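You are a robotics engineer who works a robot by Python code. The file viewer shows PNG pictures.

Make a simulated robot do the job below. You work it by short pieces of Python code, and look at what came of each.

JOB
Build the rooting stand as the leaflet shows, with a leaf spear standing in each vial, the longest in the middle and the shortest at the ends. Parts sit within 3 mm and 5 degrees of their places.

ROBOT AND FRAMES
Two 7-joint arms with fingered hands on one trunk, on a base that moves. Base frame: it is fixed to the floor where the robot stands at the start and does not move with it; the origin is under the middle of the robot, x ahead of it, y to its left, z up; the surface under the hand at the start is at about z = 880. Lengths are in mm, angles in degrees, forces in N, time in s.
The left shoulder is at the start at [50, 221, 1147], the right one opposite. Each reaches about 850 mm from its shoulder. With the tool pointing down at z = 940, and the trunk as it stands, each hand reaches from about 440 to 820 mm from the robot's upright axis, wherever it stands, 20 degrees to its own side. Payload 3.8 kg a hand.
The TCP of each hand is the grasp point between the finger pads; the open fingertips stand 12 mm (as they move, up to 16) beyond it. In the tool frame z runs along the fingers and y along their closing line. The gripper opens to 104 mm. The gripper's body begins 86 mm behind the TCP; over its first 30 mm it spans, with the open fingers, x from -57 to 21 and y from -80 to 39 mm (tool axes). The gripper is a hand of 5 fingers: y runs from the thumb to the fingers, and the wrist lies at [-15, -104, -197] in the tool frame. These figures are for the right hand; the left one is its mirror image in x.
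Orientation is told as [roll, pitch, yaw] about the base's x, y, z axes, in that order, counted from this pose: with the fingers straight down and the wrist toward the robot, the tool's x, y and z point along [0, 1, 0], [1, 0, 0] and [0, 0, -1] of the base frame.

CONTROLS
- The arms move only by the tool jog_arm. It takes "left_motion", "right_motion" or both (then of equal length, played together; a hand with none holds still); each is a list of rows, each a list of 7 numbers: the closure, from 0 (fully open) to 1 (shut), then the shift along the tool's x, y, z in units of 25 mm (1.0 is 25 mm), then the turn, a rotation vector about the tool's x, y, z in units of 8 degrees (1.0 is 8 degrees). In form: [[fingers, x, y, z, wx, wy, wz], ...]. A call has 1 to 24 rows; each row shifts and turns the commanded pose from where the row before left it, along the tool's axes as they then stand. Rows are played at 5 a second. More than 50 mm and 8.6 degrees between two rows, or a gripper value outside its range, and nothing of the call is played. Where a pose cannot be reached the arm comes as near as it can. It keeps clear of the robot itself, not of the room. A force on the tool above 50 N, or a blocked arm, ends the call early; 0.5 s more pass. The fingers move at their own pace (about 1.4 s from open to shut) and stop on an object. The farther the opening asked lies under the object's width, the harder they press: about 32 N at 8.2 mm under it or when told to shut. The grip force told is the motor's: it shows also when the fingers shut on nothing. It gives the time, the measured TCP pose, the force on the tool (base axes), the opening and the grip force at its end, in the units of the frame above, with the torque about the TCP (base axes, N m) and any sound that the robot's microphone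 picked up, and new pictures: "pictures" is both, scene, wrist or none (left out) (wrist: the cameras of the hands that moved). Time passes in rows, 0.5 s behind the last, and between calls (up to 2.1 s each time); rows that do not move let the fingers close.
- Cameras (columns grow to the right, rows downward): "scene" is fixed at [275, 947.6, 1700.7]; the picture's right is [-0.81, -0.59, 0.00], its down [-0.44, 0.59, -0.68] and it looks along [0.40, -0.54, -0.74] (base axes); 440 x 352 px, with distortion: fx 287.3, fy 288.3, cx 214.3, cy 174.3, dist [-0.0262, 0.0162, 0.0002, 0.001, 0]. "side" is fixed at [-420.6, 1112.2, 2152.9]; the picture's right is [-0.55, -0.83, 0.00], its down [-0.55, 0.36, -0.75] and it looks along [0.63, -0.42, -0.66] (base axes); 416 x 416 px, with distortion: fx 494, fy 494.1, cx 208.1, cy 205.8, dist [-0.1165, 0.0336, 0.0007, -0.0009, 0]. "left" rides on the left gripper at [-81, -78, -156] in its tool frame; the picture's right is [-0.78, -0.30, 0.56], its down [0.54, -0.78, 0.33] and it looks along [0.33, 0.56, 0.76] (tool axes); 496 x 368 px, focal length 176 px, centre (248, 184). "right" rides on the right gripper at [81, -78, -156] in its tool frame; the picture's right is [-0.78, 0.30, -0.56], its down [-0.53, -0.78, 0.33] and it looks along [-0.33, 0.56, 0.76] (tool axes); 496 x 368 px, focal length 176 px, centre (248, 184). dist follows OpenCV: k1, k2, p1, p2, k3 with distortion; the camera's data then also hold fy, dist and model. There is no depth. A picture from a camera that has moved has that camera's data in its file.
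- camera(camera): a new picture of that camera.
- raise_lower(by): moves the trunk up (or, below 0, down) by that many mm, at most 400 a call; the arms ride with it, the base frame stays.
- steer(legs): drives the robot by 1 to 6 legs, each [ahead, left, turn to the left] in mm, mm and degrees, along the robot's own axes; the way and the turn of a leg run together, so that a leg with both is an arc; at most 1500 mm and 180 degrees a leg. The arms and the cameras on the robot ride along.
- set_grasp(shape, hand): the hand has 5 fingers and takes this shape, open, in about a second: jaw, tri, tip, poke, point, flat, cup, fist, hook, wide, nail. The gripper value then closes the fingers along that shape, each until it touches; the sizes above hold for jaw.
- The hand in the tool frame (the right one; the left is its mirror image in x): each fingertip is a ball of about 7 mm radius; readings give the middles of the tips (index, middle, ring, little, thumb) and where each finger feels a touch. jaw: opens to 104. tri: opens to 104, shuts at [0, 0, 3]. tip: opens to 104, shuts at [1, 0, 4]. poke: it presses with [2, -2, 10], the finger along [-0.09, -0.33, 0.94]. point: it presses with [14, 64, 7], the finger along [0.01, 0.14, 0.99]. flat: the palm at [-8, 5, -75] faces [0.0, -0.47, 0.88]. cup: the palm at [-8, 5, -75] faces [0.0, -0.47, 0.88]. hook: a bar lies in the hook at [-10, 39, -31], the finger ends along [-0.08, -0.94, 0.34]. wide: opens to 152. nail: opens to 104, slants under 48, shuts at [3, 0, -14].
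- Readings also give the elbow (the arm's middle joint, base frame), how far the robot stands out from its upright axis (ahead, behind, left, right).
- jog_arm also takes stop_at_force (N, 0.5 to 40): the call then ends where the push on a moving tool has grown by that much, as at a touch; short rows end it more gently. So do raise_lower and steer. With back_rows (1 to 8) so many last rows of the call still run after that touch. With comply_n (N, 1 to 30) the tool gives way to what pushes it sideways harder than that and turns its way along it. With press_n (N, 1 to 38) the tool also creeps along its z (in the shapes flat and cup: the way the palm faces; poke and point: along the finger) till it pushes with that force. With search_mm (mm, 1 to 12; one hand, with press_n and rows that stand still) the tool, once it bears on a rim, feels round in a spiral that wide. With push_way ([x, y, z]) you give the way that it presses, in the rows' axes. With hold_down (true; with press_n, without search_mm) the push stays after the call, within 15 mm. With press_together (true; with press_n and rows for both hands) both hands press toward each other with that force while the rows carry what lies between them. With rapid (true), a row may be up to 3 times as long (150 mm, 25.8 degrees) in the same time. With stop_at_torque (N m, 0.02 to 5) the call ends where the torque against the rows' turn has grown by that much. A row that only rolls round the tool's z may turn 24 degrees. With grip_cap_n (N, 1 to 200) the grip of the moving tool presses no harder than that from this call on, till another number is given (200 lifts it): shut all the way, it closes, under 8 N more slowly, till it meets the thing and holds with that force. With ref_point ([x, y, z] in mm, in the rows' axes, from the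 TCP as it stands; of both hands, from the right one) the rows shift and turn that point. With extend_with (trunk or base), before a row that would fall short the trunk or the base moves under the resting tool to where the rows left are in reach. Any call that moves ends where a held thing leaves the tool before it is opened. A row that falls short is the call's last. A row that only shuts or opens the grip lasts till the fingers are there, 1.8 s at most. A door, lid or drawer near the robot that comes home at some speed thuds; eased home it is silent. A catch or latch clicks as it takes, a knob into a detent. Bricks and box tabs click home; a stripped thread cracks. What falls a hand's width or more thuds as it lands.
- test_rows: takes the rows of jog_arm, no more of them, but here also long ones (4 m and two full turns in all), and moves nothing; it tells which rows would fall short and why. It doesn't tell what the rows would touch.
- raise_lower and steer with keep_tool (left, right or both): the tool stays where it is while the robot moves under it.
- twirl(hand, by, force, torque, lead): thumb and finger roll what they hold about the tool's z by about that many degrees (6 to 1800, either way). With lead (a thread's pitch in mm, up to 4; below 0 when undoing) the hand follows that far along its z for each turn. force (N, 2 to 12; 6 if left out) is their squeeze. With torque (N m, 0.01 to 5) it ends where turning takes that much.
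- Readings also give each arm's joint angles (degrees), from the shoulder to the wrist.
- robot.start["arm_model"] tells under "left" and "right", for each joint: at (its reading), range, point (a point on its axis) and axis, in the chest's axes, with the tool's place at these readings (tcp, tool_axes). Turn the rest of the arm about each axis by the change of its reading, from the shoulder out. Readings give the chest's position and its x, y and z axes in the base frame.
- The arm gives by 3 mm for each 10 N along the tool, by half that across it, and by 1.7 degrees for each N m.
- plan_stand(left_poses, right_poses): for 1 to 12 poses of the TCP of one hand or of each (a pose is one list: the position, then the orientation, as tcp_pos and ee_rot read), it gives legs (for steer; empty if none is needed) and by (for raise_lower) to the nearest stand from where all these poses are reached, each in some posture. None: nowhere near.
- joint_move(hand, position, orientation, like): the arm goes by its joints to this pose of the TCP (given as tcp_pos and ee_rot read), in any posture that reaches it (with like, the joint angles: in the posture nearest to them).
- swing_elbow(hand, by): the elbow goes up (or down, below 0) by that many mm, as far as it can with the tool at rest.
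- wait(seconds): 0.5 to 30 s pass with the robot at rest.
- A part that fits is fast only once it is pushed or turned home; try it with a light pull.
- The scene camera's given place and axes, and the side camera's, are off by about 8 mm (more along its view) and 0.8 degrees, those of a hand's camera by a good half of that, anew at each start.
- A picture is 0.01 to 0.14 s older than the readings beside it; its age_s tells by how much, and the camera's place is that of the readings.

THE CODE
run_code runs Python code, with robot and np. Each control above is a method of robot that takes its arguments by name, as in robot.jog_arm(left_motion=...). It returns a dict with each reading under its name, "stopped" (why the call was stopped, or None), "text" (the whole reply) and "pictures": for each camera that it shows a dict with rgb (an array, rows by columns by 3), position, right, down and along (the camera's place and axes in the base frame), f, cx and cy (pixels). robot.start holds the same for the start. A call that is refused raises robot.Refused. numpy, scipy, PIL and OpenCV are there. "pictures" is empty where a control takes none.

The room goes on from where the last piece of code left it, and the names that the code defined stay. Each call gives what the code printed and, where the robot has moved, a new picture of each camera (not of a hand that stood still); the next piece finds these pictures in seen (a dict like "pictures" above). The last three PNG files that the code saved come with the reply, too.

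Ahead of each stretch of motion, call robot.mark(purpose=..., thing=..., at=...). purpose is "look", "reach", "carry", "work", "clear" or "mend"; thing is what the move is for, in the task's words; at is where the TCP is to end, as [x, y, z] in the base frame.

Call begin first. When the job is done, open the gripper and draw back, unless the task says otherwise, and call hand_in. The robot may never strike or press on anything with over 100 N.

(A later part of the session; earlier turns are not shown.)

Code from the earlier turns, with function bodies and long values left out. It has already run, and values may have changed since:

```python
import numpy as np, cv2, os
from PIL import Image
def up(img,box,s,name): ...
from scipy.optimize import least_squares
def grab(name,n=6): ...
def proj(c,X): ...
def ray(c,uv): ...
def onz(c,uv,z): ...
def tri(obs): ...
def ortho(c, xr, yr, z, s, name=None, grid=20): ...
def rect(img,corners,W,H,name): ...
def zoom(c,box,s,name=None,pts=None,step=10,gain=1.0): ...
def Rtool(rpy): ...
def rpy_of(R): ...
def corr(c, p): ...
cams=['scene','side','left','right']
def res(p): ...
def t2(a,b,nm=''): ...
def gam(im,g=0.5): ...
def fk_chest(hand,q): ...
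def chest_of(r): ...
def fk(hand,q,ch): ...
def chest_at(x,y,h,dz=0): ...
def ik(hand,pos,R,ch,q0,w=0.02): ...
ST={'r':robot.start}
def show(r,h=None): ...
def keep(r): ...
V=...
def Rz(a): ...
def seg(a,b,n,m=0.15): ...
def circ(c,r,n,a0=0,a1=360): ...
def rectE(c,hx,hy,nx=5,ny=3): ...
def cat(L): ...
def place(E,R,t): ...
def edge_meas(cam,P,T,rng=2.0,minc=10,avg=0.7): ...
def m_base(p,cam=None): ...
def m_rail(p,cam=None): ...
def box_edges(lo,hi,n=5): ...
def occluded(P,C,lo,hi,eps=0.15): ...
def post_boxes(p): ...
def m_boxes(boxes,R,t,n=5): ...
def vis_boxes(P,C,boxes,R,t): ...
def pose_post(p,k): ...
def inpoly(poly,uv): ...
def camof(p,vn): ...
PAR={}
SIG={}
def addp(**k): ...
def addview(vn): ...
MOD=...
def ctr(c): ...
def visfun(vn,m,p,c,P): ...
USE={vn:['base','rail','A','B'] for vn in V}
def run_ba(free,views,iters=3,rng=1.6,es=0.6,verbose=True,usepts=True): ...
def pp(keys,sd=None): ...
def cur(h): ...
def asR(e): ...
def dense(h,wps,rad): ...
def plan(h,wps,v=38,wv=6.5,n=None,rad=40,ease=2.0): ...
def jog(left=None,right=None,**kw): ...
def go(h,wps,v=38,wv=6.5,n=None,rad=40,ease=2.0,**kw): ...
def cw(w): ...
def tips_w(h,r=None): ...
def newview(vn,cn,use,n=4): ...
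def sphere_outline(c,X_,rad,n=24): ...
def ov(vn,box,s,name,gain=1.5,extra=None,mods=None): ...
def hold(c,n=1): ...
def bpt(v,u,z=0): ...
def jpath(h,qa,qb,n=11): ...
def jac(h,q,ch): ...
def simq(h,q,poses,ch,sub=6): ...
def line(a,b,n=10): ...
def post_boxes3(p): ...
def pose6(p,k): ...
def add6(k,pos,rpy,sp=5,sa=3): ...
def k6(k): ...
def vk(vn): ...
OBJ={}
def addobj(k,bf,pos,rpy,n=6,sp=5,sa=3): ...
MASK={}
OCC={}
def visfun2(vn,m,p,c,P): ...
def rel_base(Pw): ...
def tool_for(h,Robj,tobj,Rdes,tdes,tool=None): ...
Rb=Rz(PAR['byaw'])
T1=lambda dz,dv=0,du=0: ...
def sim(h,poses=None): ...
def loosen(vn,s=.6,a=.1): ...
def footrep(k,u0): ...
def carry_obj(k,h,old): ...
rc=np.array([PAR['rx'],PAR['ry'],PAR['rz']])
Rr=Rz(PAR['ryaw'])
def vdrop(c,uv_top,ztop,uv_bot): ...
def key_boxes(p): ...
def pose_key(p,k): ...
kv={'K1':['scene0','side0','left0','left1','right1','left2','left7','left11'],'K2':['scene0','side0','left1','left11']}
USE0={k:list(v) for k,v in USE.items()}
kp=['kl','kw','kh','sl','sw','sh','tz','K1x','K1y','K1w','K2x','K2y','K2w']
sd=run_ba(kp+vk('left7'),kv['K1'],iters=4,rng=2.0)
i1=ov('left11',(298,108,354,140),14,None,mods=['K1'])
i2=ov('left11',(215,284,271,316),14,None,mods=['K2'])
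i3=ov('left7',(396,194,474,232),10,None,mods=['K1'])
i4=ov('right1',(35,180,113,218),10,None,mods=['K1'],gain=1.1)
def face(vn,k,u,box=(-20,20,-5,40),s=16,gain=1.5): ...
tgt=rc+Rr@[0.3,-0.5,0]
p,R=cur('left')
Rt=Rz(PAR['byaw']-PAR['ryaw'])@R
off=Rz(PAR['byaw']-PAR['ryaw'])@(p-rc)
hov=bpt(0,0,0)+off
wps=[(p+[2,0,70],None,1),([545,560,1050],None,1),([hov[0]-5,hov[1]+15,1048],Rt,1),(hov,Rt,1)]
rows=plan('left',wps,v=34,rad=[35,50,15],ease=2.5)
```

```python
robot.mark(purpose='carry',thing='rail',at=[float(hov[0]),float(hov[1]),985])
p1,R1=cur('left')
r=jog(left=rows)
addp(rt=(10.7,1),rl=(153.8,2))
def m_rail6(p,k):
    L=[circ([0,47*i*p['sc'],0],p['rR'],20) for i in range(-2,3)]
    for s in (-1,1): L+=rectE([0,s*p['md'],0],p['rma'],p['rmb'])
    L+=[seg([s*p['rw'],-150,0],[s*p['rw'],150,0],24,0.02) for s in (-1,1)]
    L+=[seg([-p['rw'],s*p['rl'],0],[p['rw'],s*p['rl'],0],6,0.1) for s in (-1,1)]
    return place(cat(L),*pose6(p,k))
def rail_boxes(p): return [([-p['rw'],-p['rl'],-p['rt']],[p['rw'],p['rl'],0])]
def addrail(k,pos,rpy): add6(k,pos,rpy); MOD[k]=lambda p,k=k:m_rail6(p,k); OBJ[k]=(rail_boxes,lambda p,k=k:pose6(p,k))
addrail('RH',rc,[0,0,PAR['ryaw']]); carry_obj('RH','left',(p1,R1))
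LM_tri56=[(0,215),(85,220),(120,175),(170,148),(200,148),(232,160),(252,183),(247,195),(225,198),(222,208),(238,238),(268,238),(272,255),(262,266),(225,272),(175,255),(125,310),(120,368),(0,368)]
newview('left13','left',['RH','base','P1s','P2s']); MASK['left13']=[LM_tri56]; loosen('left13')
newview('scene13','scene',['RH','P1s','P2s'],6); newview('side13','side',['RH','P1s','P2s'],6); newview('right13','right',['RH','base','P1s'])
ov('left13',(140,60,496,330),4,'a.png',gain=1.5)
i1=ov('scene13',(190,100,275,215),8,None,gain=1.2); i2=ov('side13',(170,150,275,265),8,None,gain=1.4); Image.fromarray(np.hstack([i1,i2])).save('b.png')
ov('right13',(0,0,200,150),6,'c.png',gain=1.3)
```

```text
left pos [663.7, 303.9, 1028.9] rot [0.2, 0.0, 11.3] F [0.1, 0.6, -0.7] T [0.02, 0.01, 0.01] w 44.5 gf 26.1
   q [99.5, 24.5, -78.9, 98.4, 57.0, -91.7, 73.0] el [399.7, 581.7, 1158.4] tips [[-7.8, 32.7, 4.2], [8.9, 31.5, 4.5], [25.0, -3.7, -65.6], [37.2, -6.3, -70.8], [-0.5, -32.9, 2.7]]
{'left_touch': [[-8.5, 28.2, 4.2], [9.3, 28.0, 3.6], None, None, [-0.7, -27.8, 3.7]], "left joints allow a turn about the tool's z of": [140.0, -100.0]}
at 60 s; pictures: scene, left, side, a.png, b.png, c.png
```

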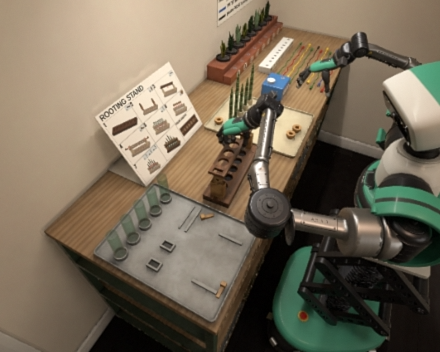

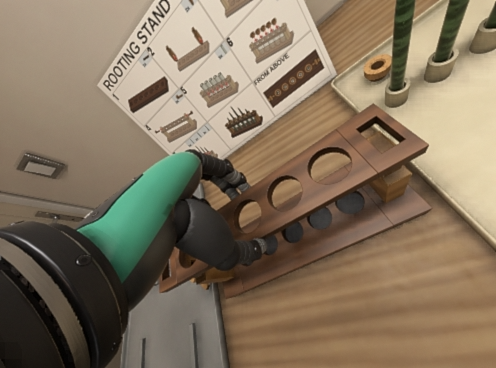

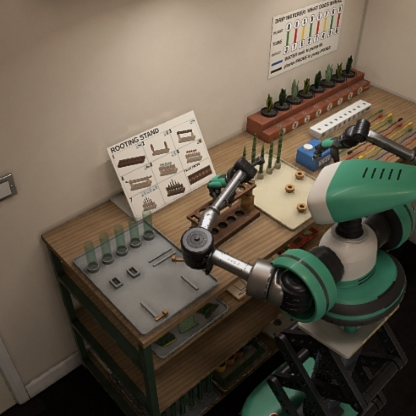

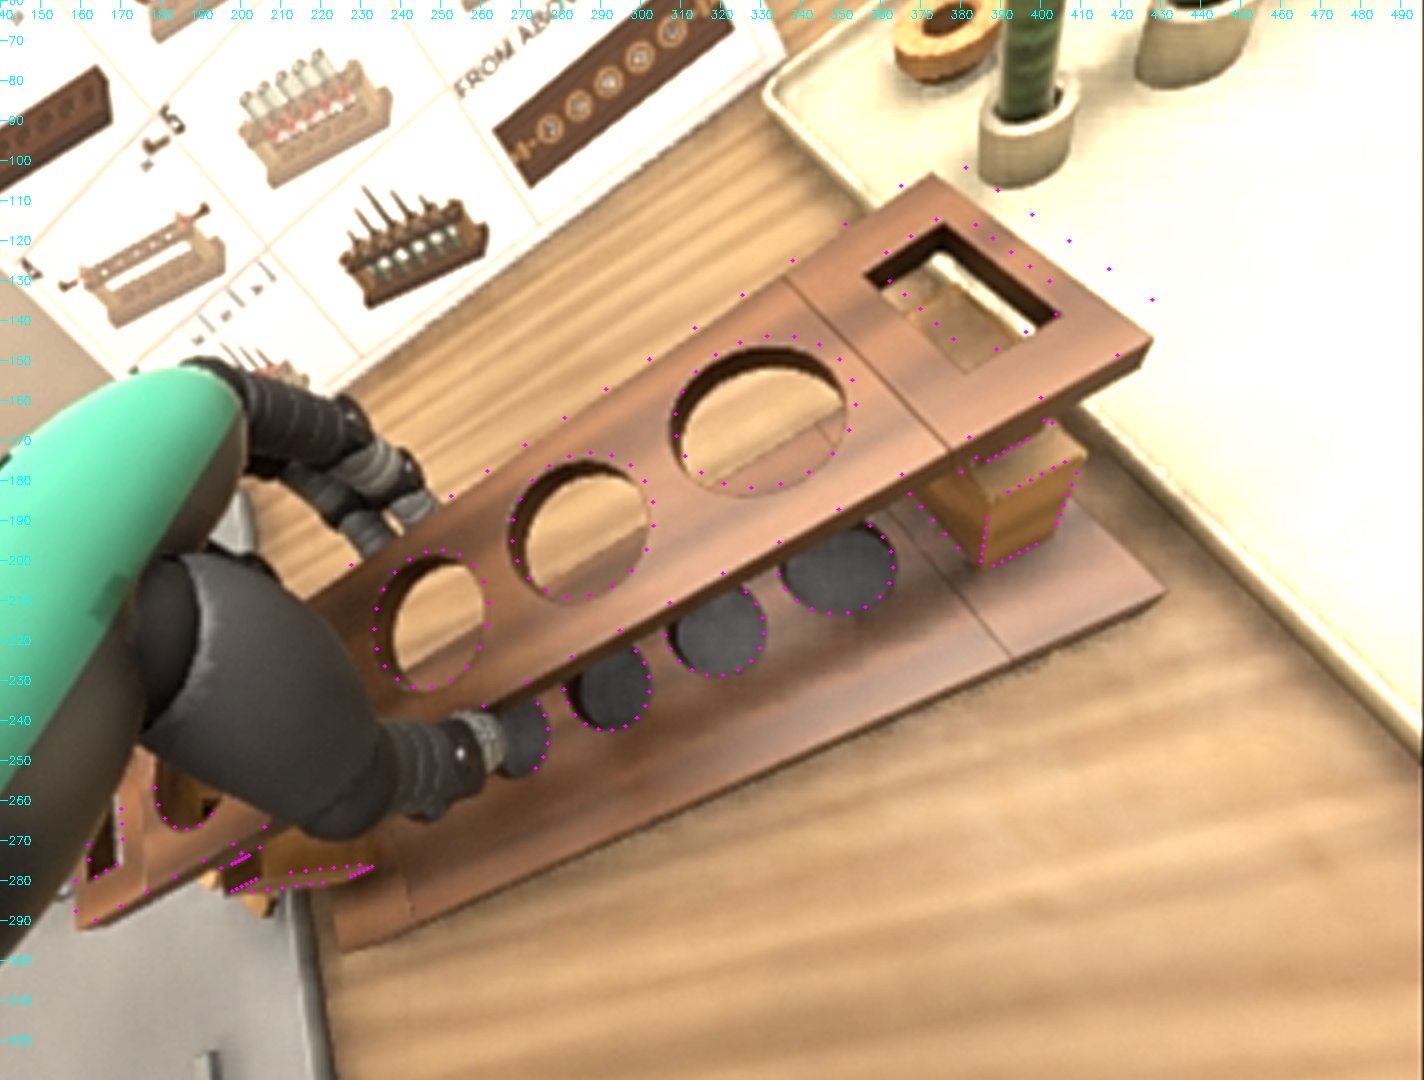

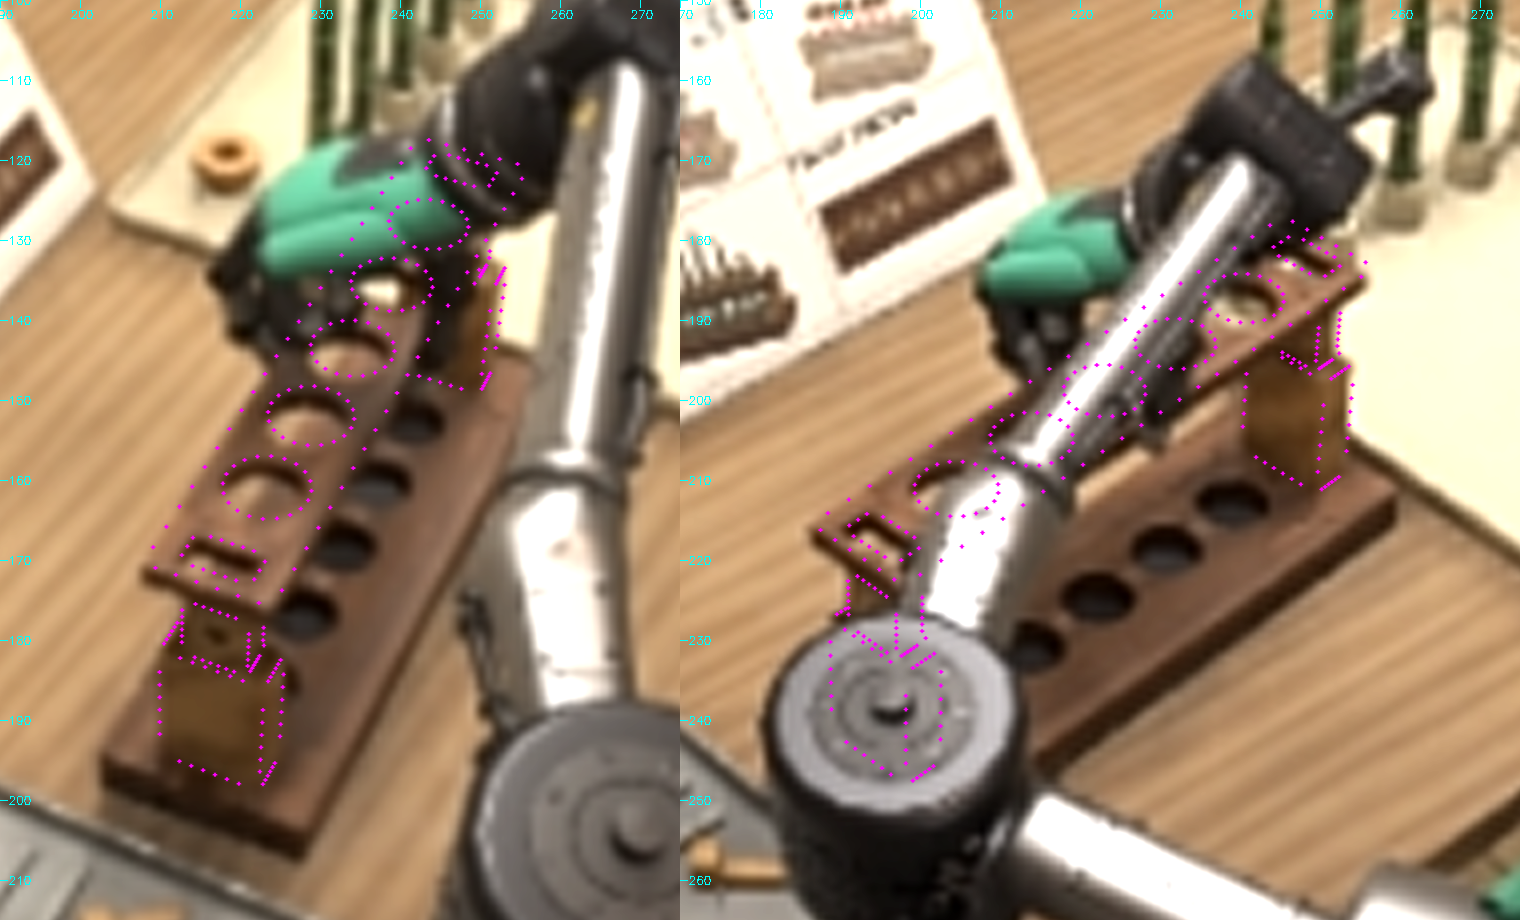

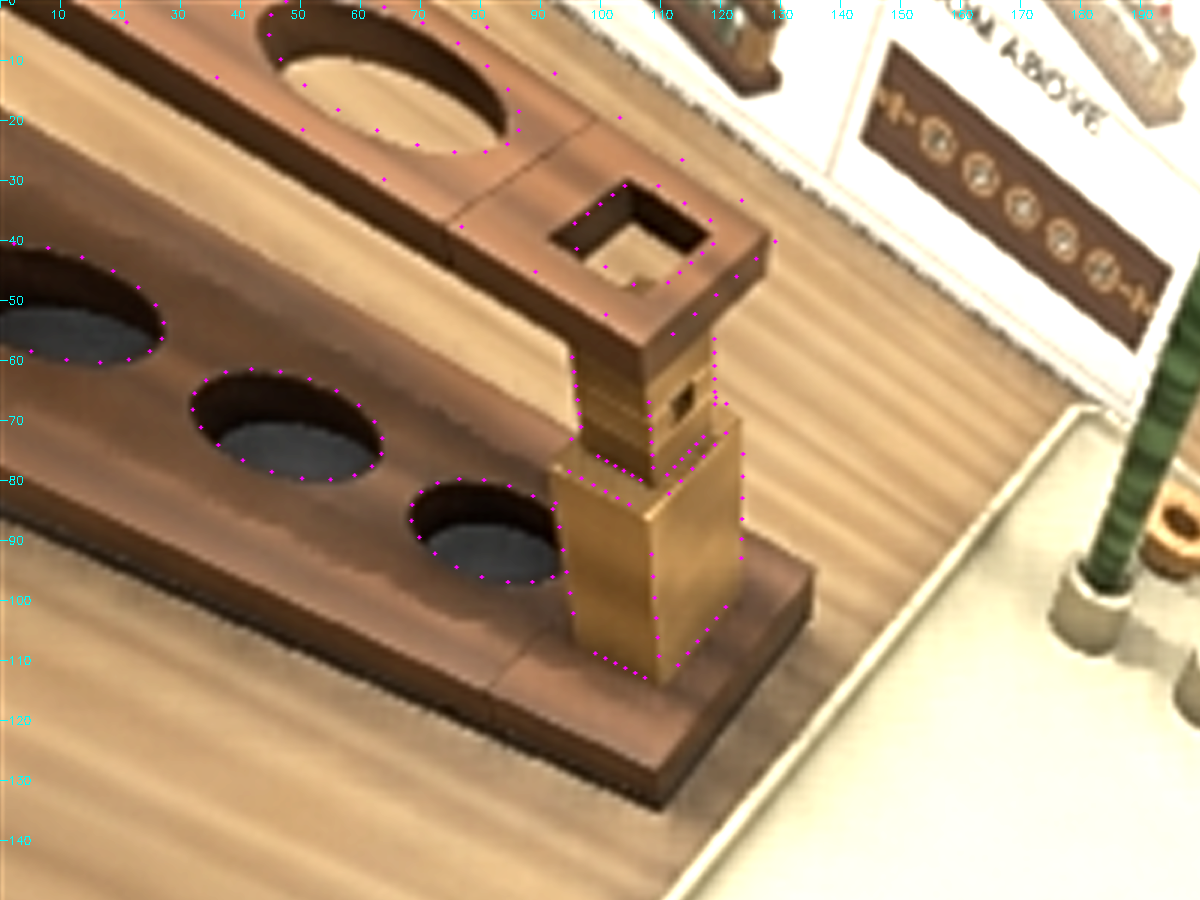

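```python
def pnp(k,items):
    def f(x):
        p=dict(PAR); p.update(zip(k6(k),x)); R_,t_=pose6(p,k)
        return np.concatenate([proj(camof(PAR,vn),R_@np.array(P)+t_)[0]-uv for vn,P,uv in items]+[(x-[SIG[a][0] for a in k6(k)])/[SIG[a][1] for a in k6(k)]*0.4])
    s=least_squares(f,[PAR[a] for a in k6(k)]); PAR.update(zip(k6(k),s.x)); print('pnp',s.x,'res',np.round(s.fun[:-6],1))
a,b,m,w,l=PAR['rma'],PAR['rmb'],PAR['md'],PAR['rw'],PAR['rl']
pnp('RH',[('left13',(a,-m-b,0),(375.8,116)),('left13',(-a,-m-b,0),(405,139)),('left13',(-a,-m+b,0),(381.5,153)),('left13',(a,-m+b,0),(355.5,129)),('left13',(w,-l,0),(373,103.3)),('left13',(-w,-l,0),(428,145)),('left13',(-w,l,0),(159,292)),('left13',(0,0,0),(246.5,215)),
 ('right13',(a,-m+b,0),(105,29.8)),('right13',(a,-m-b,0),(118.3,39.2)),('right13',(-a,-m-b,0),(106,48.8)),('right13',(-a,-m+b,0),(91.3,39.7)),('scene13',(0,m,0),(217.8,169.8))])
MASK['scene13']=[[(215,100),(300,100),(300,220),(247,220),(247,150),(241,146),(236,140),(226,146),(215,140)]]
MASK['side13']=[[(205,160),(270,150),(256,176),(236,184),(237,196),(231,208),(220,212),(215,230),(213,260),(178,260),(178,232),(198,225),(201,208),(206,200)]]
LM_tri56=[(0,215),(85,220),(120,175),(170,148),(200,148),(232,160),(252,183),(247,191),(228,203),(222,208),(238,238),(266,236),(268,252),(256,266),(225,272),(175,247),(162,272),(125,320),(120,368),(0,368)]; MASK['left13']=[LM_tri56]
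USE['side13']=['RH','P1s','base']; USE['scene13']=['RH','P2s','base']
sd=run_ba(k6('RH')+['rl']+vk('left13')+vk('right13'),['left13','right13','scene13','side13'],iters=3,rng=1.8); pp(k6('RH')+['rl']+vk('left13'),sd)
def railrep(k):
    R_,t_=pose6(PAR,k)
    for pk,s in (('P1s',-1),('P2s',1)):
        Rp,tp=pose6(PAR,pk); top=tp+Rp@[0,0,PAR['th']]
        print(pk,'mortise underside - tenon top',Rb.T@(t_+R_@[0,s*PAR['md'],-PAR['rt']]-top))
railrep('RH')
ov('left13',(140,80,450,310),5,'a.png',gain=1.5)
```

```text
pnp [ 662.97  306.03 1027.07    0.35    0.47   11.47] res [-0.7  0.1 -0.4  0.5 -1.1  0.5 -0.8  0.3  0.6 -0.5  1.6 -0.7 -0.2  0.1 -0.3  0.  -0.1 -0.2  1.   0.   0.6  1.  -0.5  0.1 -0.6  0.7]
left13 RH 126 med|r| px 0.14; left13 base 44 med|r| px 0.22; left13 P1s 36 med|r| px 0.27; left13 P2s 30 med|r| px 0.18; right13 RH 50 med|r| px 0.08; right13 base 46 med|r| px 0.07; right13 P1s 70 med|r| px 0.22; scene13 RH 90 med|r| px 0.1; scene13 P2s 57 med|r| px 0.17; scene13 base 64 med|r| px 0.16; side13 RH 72 med|r| px 0.14; side13 P1s 50 med|r| px 0.27; side13 base 68 med|r| px 0.16; 
RHx=662.77±0.15, RHy=305.86±0.13, RHz=1028.22±0.21, RHr=0.39±0.08, RHp=0.19±0.31, RHw=11.54±0.07, rl=152.79±0.17, left13_0=-0.28±0.31, left13_1=-0.15±0.28, left13_2=-0.00±0.25, left13_3=0.07±0.06, left13_4=-0.05±0.06, left13_5=0.09±0.05
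P1s mortise underside - tenon top [1.96 1.87 9.15]
P2s mortise underside - tenon top [ 1.38  2.14 11.85]
at 60 s; pictures: a.png
```

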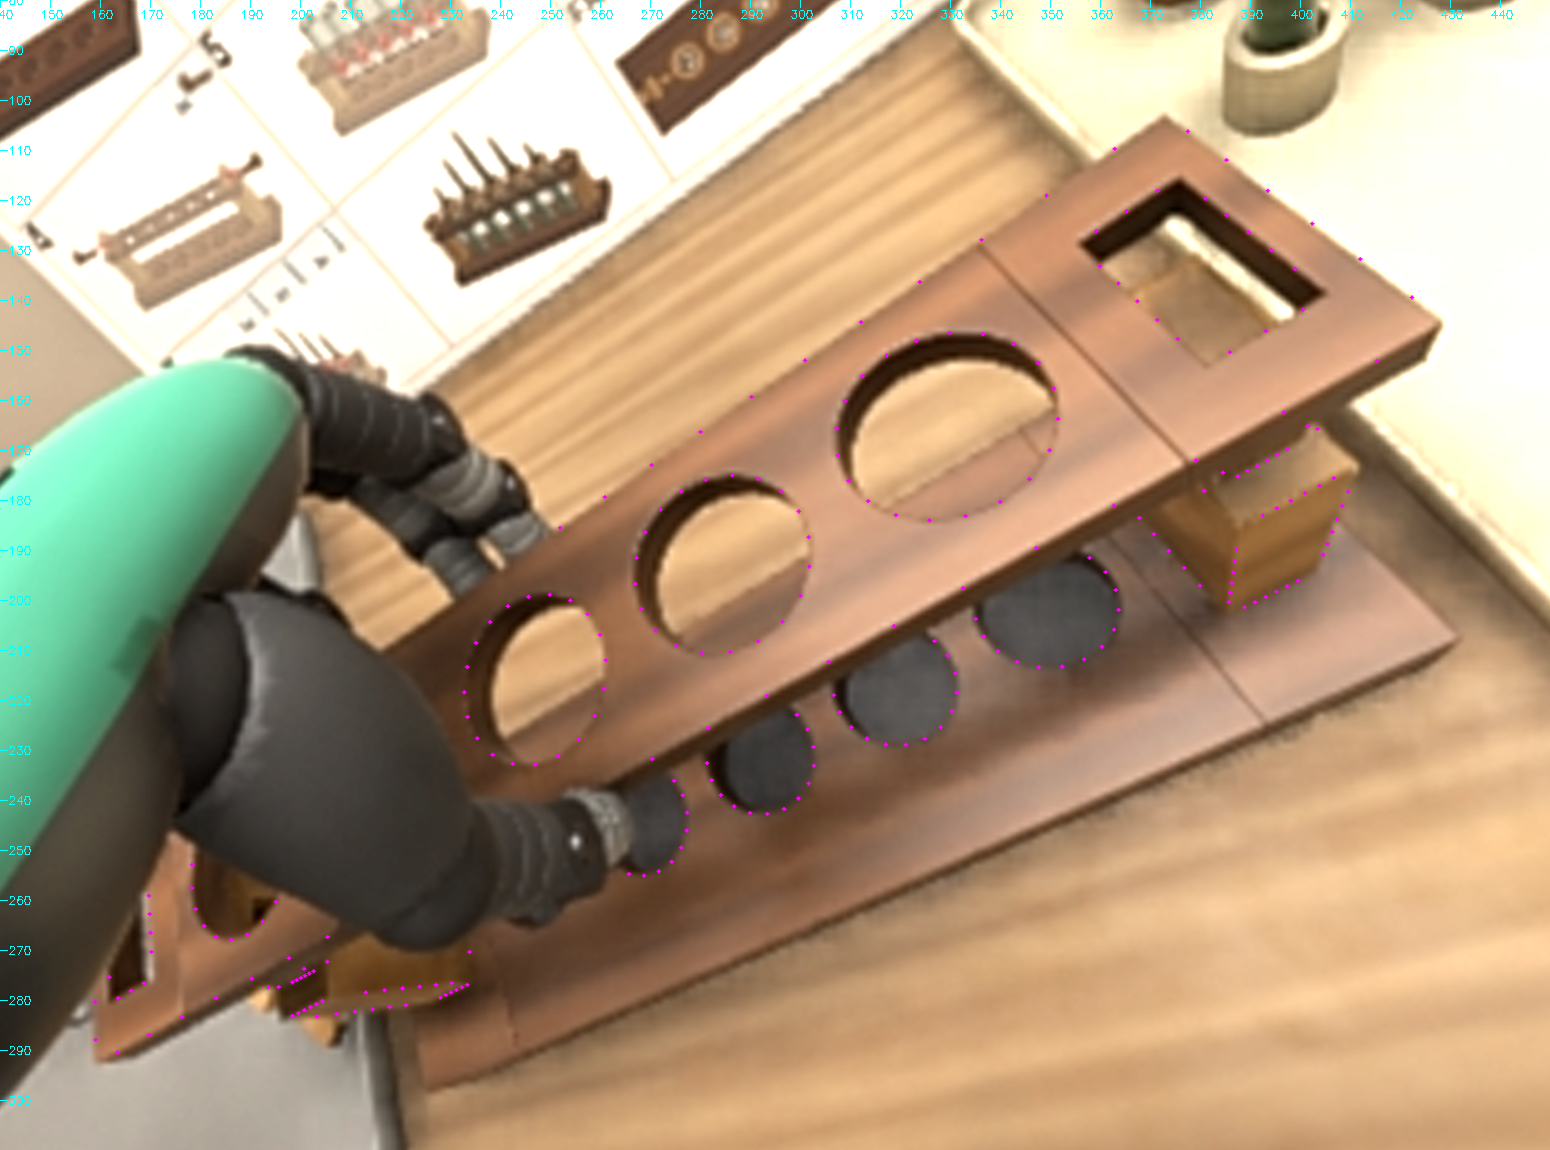

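```python
R_,t_=pose6(PAR,'RH'); zsh=974.2
ctop=np.mean([pose6(PAR,k)[1] for k in('P1s','P2s')],0); Rb=Rz(PAR['byaw']-0.06)
pa,Ra=tool_for('left',R_,t_,Rb,np.array([ctop[0],ctop[1],zsh+PAR['th']+PAR['rt']+3.5]))
robot.mark(purpose='work',thing='rail',at=[float(pa[0]),float(pa[1]),986])
p1,R1=cur('left'); print(pa,rpy_of(Ra))
r=jog(left=plan('left',[(pa,Ra,1)],n=2,ease=0.5)); carry_obj('RH','left',(p1,R1)); railrep('RH')
def again(old,new,n=4):
    cn=V[old][0]; newview(new,cn,list(USE[old]),n)
    if old in MASK: MASK[new]=MASK[old]
    if old in OCC: OCC[new]=OCC[old]
    if cn in('left','right'): loosen(new)
for c in cams: again(c+'13',c+'14')
sd=run_ba(k6('RH')+vk('left14')+vk('right14'),['left14','right14','scene14','side14'],iters=3,rng=1.8); pp(k6('RH')+vk('left14'),sd); railrep('RH')
```

```text
[ 662.45  301.84 1021.95] [-0.19 -0.19 11.26]
left pos [662.0, 302.3, 1019.3] rot [-0.5, -0.2, 11.2] F [0.4, 0.2, -0.2] T [0.01, 0.0, 0.0] w 44.5 gf 25.3
   q [98.6, 24.8, -79.2, 99.2, 56.1, -91.1, 74.0] el [400.6, 582.7, 1156.3] tips [[-7.8, 32.7, 4.2], [8.9, 31.5, 4.5], [25.0, -3.7, -65.6], [37.2, -6.3, -70.8], [-0.5, -32.9, 2.7]]
{'left_touch': [[-8.4, 27.9, 3.8], [9.1, 27.9, 4.0], None, None, [-0.1, -27.6, 3.8]], "left joints allow a turn about the tool's z of": [150.0, -100.0]}
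P1s mortise underside - tenon top [-0.23  0.5   1.21]
P2s mortise underside - tenon top [-0.32  0.78  0.54]
left14 RH 127 med|r| px 0.14; left14 base 44 med|r| px 0.2; left14 P1s 25 med|r| px 0.24; left14 P2s 21 med|r| px 0.32; right14 RH 55 med|r| px 0.11; right14 base 48 med|r| px 0.1; right14 P1s 68 med|r| px 0.18; scene14 RH 92 med|r| px 0.12; scene14 P2s 62 med|r| px 0.25; scene14 base 57 med|r| px 0.15; side14 RH 70 med|r| px 0.14; side14 P1s 43 med|r| px 0.33; side14 base 68 med|r| px 0.16; 
RHx=662.15±0.16, RHy=303.97±0.13, RHz=1021.15±0.22, RHr=-0.23±0.08, RHp=0.08±0.31, RHw=11.56±0.08, left14_0=-0.36±0.31, left14_1=-0.44±0.29, left14_2=0.40±0.25, left14_3=0.13±0.07, left14_4=-0.03±0.07, left14_5=-0.00±0.06
P1s mortise underside - tenon top [1.05 0.03 3.56]
P2s mortise underside - tenon top [0.36 0.31 3.3 ]
at 61 s; pictures: scene, left, side
```

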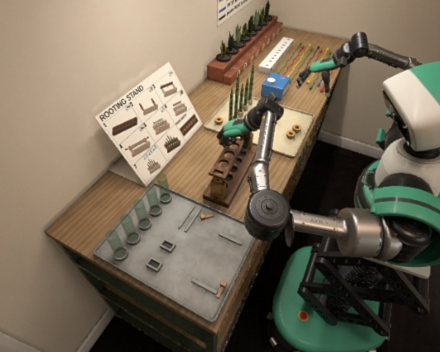

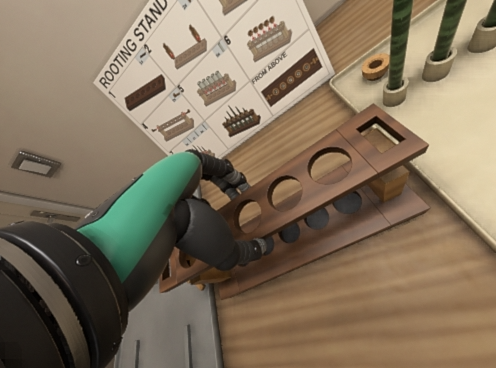

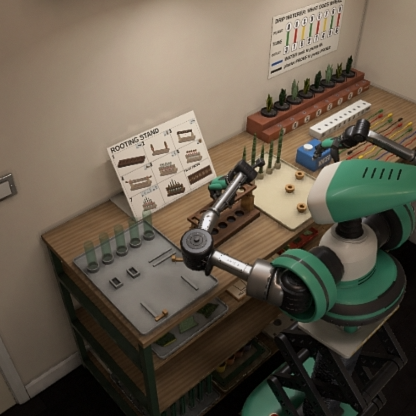

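```python
def rel(h,d,c,drot=None,R=None):
    R=cur(h)[1] if R is None else R
    w=np.zeros(3) if drot is None else R.T@np.array(drot,float)/8
    return [float(c)]+[float(x) for x in R.T@np.array(d,float)/25]+[float(x) for x in w]
rows=[rel('left',Rb@[-0.6,-0.15,-1.5],1,[0.1,0,-0.1])]+[rel('left',[0,0,-2.5],1)]*3+[rel('left',[0,0,-4.5],1)]*7
r=jog(left=rows,stop_at_force=5)
```

```text
left pos [658.9, 301.4, 985.8] rot [-0.3, -0.3, 11.2] F [0.6, -0.6, -0.3] T [0.0, 0.0, -0.02] w 44.5 gf 25.7
   q [95.9, 25.4, -81.9, 100.5, 53.2, -88.5, 76.1] el [399.0, 585.6, 1139.8] tips [[-7.8, 32.7, 4.2], [8.9, 31.5, 4.5], [25.0, -3.7, -65.6], [37.2, -6.3, -70.8], [-0.5, -32.9, 2.7]]
STOPPED stopped in row 11 (left hand): the force on the tool changed by as much as was asked; the commanded pose now lies on the row's line, as far along as the tool got
{'left_touch': [[-8.1, 28.1, 4.1], [8.5, 27.7, 3.9], None, None, [-0.5, -27.7, 3.5]], "left joints allow a turn about the tool's z of": [150.0, -110.0], 'stopped in row 11 (left hand)': "the force on the tool changed by as much as was asked; the commanded pose now lies on the row's line, as far along as the tool got"}
at 64 s; pictures: scene, left, side
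```

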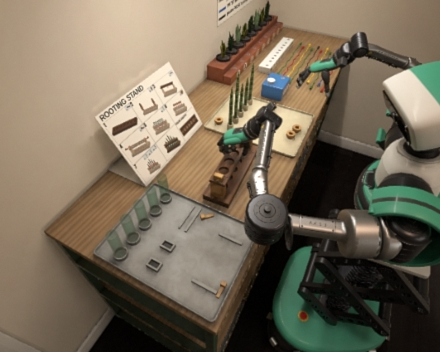

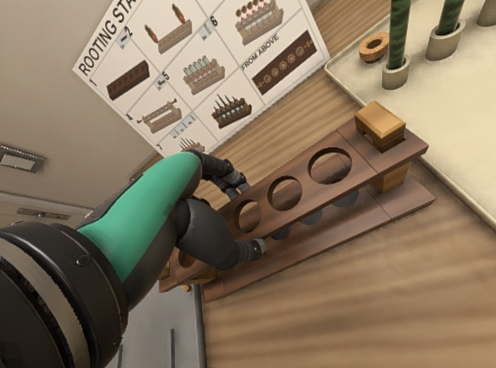

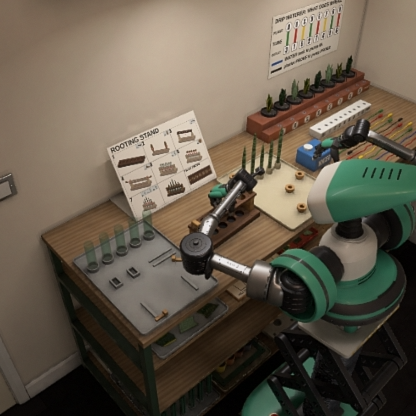

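```python
r=jog(left=hold(1,5),press_n=13)
for a,v in zip('xyzrpw',[ctop[0],ctop[1],zsh+PAR['rt'],0,0,PAR['byaw']]): PAR['RH'+a]=v; SIG['RH'+a]=(v,3)
again('left14','left15'); again('right14','right15'); again('scene14','scene15')
MASK['scene15']=[[(215,100),(300,100),(300,220),(247,220),(247,158),(241,154),(236,148),(226,154),(215,148)]]
# the tenons pass through the slots: leave the rail's box out of the occlusion test for the posts
OBJ['RH']=(lambda p:[([-p['rw'],-p['md']+p['rmb'],-p['rt']],[p['rw'],p['md']-p['rmb'],0])]+[([-p['rw'],min(s*(p['md']+p['rmb']),s*p['rl']),-p['rt']],[p['rw'],max(s*(p['md']+p['rmb']),s*p['rl']),0]) for s in(-1,1)]+[([min(s*p['rma'],s*p['rw']),-p['rl'],-p['rt']],[max(s*p['rma'],s*p['rw']),p['rl'],0]) for s in(-1,1)],lambda p:pose6(p,'RH'))
sd=run_ba(k6('RH')+vk('left15')+vk('right15'),['left15','right15','scene15'],iters=3,rng=2.2); pp(k6('RH')+vk('left15'),sd); railrep('RH')
ov('right15',(0,0,200,150),6,'a.png',gain=1.3); zoom(V['right15'][1],(70,35,150,115),13,'b.png',gain=1.3); ov('scene15',(190,130,275,215),12,'c.png',gain=1.3)
```

```text
left pos [661.0, 301.2, 985.1] rot [-0.4, -0.5, 11.2] F [1.4, 0.5, 11.7] T [-0.04, 0.1, -0.01] w 44.6 gf 26.1
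   q [95.6, 25.5, -81.8, 100.5, 52.7, -88.1, 76.2] el [396.7, 584.1, 1138.5] tips [[-7.8, 32.7, 4.2], [8.9, 31.5, 4.5], [25.0, -3.7, -65.6], [37.2, -6.3, -70.8], [-0.5, -32.9, 2.7]]
{'left_mean force': [0.48, 0.44, 8.8], 'left_touch': [[-8.0, 27.7, 4.0], [9.0, 28.7, 4.1], None, None, [0.3, -27.5, 3.1]], 'right_mean force': [-0.22, 0.06, 0.05], "left joints allow a turn about the tool's z of": [150.0, -110.0]}
left15 RH 115 med|r| px 0.09; left15 base 26 med|r| px 0.19; left15 P1s 51 med|r| px 0.19; left15 P2s 25 med|r| px 0.18; right15 RH 68 med|r| px 0.1; right15 base 47 med|r| px 0.13; right15 P1s 67 med|r| px 0.13; scene15 RH 81 med|r| px 0.15; scene15 P2s 51 med|r| px 0.23; scene15 base 23 med|r| px 0.1; 
RHx=661.17±0.14, RHy=303.16±0.12, RHz=986.32±0.21, RHr=-0.03±0.11, RHp=0.18±0.32, RHw=11.44±0.08, left15_0=0.24±0.26, left15_1=-0.25±0.26, left15_2=0.30±0.19, left15_3=0.08±0.07, left15_4=0.00±0.07, left15_5=0.02±0.06
P1s mortise underside - tenon top [ -0.39  -0.54 -31.75]
P2s mortise underside - tenon top [ -0.49  -0.25 -31.05]
at 65 s; pictures: scene, side, a.png, b.png, c.png
```

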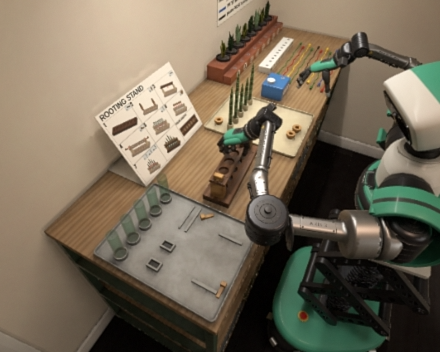

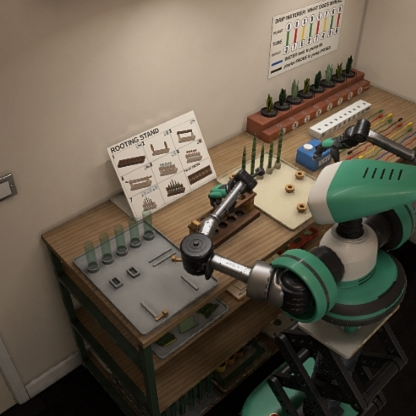

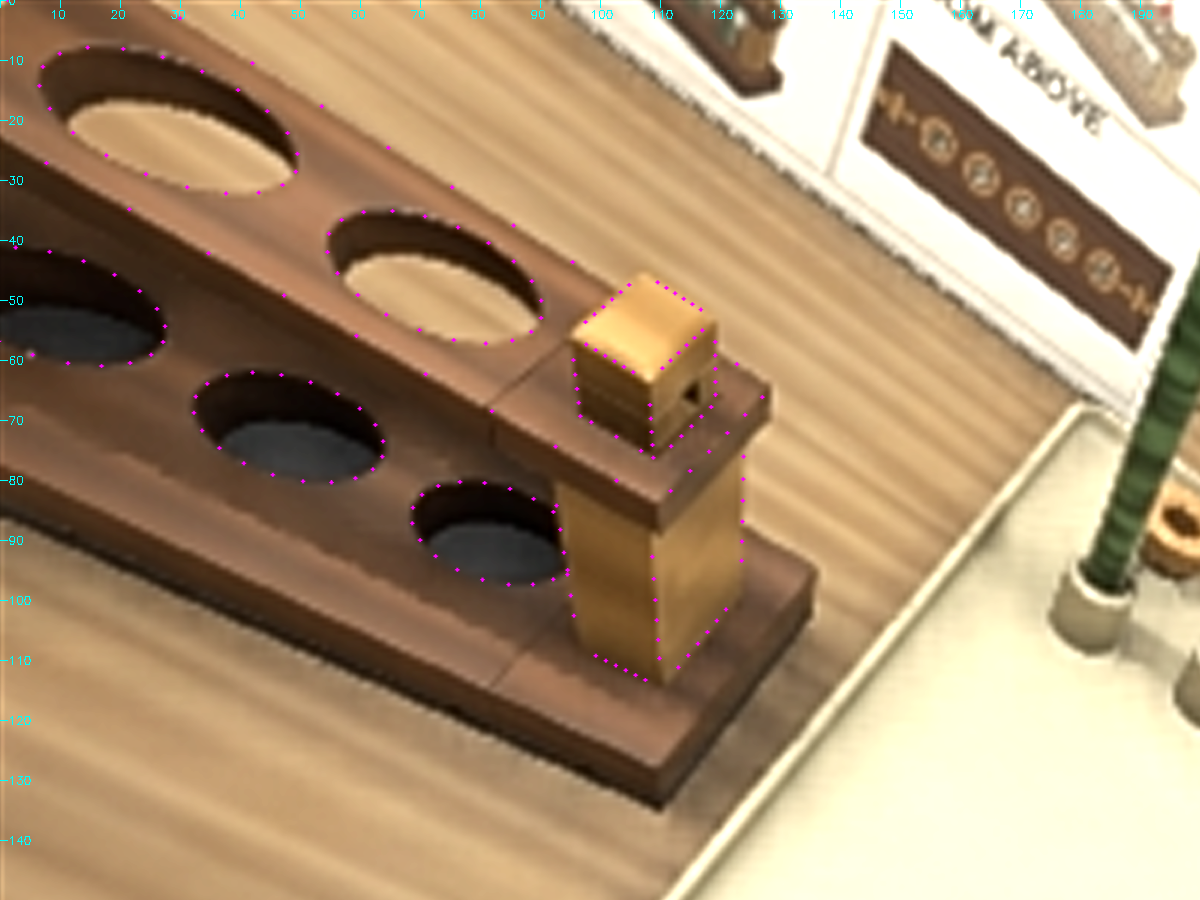

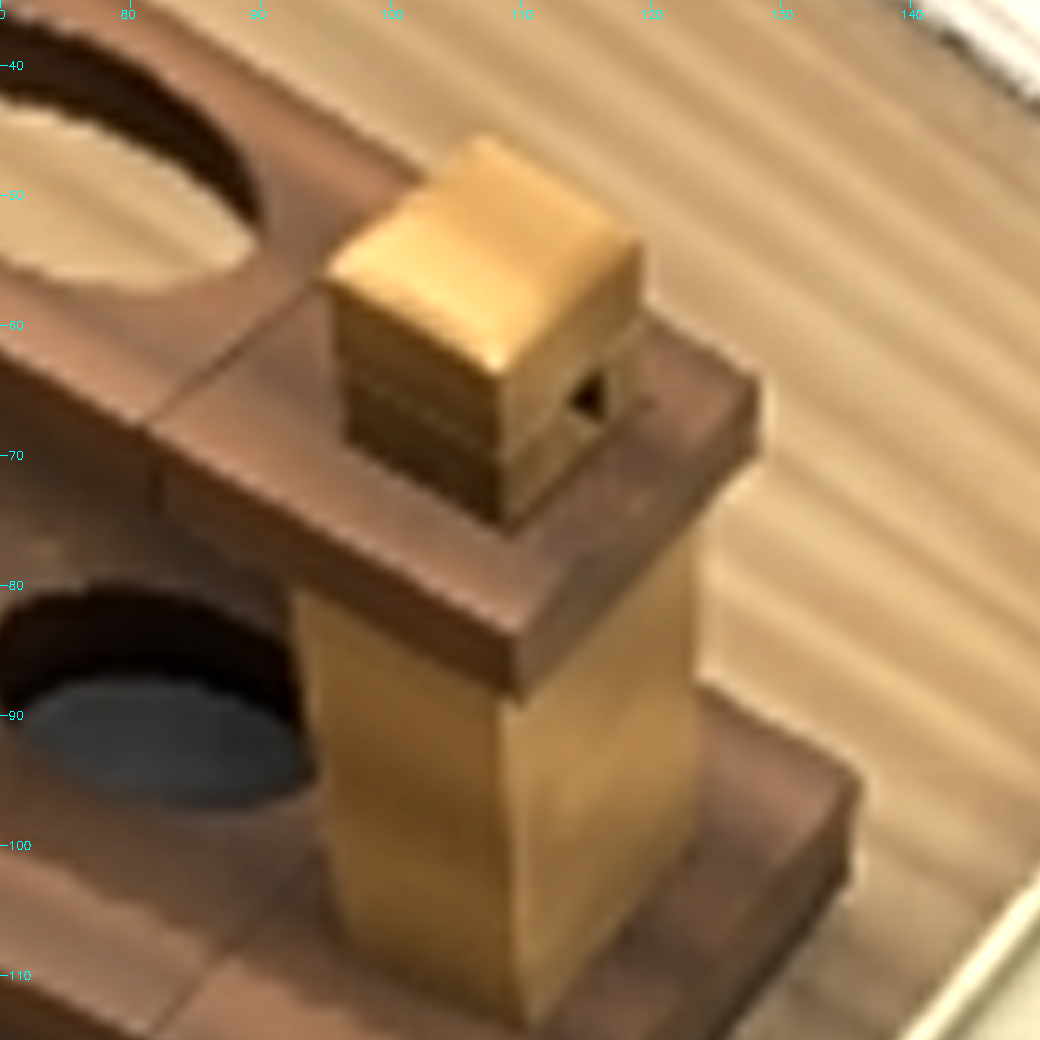

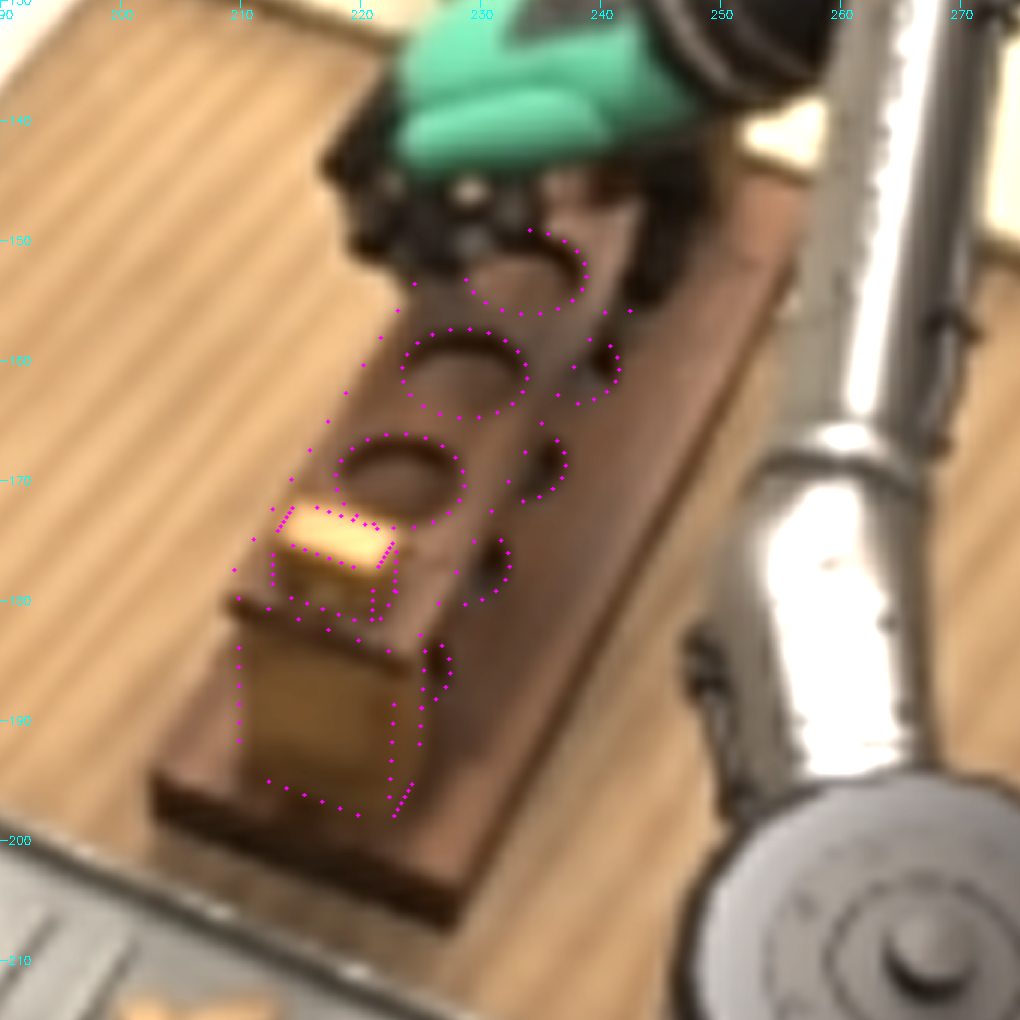

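```python
print('rail thickness',vdrop(camof(PAR,'right15'),(109.5,83.3),PAR['RHz'],(109.7,88.7)),vdrop(camof(PAR,'left15'),(428,145),PAR['RHz'],(424.5,152)))
im1=ortho(camof(PAR,'left11'),(400,480),(640,750),885.1,8,None,10); im2=ortho(camof(PAR,'left11'),(400,480),(640,750),895,8,None,10); im3=ortho(camof(PAR,'scene0'),(400,480),(640,750),895,8,None,10)
Image.fromarray(np.clip(np.vstack([np.hstack([im1,im2]),np.hstack([im3,im3*0])])*1.5,0,255).astype(np.uint8)).save('a.png')
RK2,tK2=pose_key(PAR,'K2'); g2=tK2+RK2@[-7,0,9.8]; print(g2)
p,R=cur('left')
wps=[(p+[0,0,55],None,cw(74)),([560,470,1040],[0,0,9],cw(74)),([g2[0],g2[1],935],[0,0,7.9],cw(74))]
rows=plan('left',wps,v=40,rad=[25,80],ease=2); print(len(rows)); q=sim('left'); print(np.round(q[::2]))
ch=chest_of(ST['r'])
L=line(([g2[0],g2[1],935],[0,0,7.9]),([g2[0],g2[1],897],[0,0,7.9]),3)+line(([g2[0],g2[1],897],[0,0,7.9]),([470,620,1000],[0,0,7.9]),4)+line(([470,620,1000],[0,0,7.9]),([620,160,1040],[0,0,11.5]),10)+line(([620,160,1040],[0,0,11.5]),([699,118,999],[0,0,11.5]),4)
print(np.round(simq('left',q[-1],L,ch,3))[::2])
```

```text
rail thickness (array([664.92, 148.65, 986.32]), np.float64(975.721263704409), np.float64(0.16381654891957373)) (array([664.36, 148.49, 986.32]), np.float64(976.021263704409), np.float64(0.4455052403351819))
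[439.68 680.55 894.87]
15
q end [ 85. 114. -83. 132.  76. -48.  24.] min [ 85.  25. -83.  99.  53. -92.  24.] max [100. 114. -71. 136.  76. -48.  76.]
[[ 96.  25. -81. 100.  53. -89.  76.]
 [100.  30. -77. 105.  59. -92.  73.]
 [ 98.  46. -75. 117.  62. -91.  69.]
 [ 96.  62. -72. 127.  65. -87.  63.]
 [ 92.  80. -72. 133.  68. -78.  55.]
 [ 89.  96. -74. 136.  70. -66.  45.]
 [ 86. 110. -80. 135.  73. -54.  32.]
 [ 85. 114. -83. 132.  76. -48.  24.]]
[[  84.  114.  -85.  132.   74.  -46.   25.]
 [  83.  113.  -88.  132.   70.  -43.   28.]
 [  86.  110.  -80.  135.   73.  -53.   32.]
 [  90.  104.  -73.  136.   78.  -65.   36.]
 [  91.   85.  -70.  139.   69.  -77.   56.]
 [  93.   62.  -72.  135.   63.  -90.   71.]
 [  97.   40.  -75.  125.   60.  -98.   80.]
 [  99.   20.  -78.  109.   58. -101.   85.]
 [ 102.    1.  -79.   89.   56. -100.   85.]
 [ 101.   -5.  -82.   76.   54.  -94.   80.]
 [ 100.  -13.  -83.   60.   53.  -87.   75.]]
at 65 s; pictures: a.png
```

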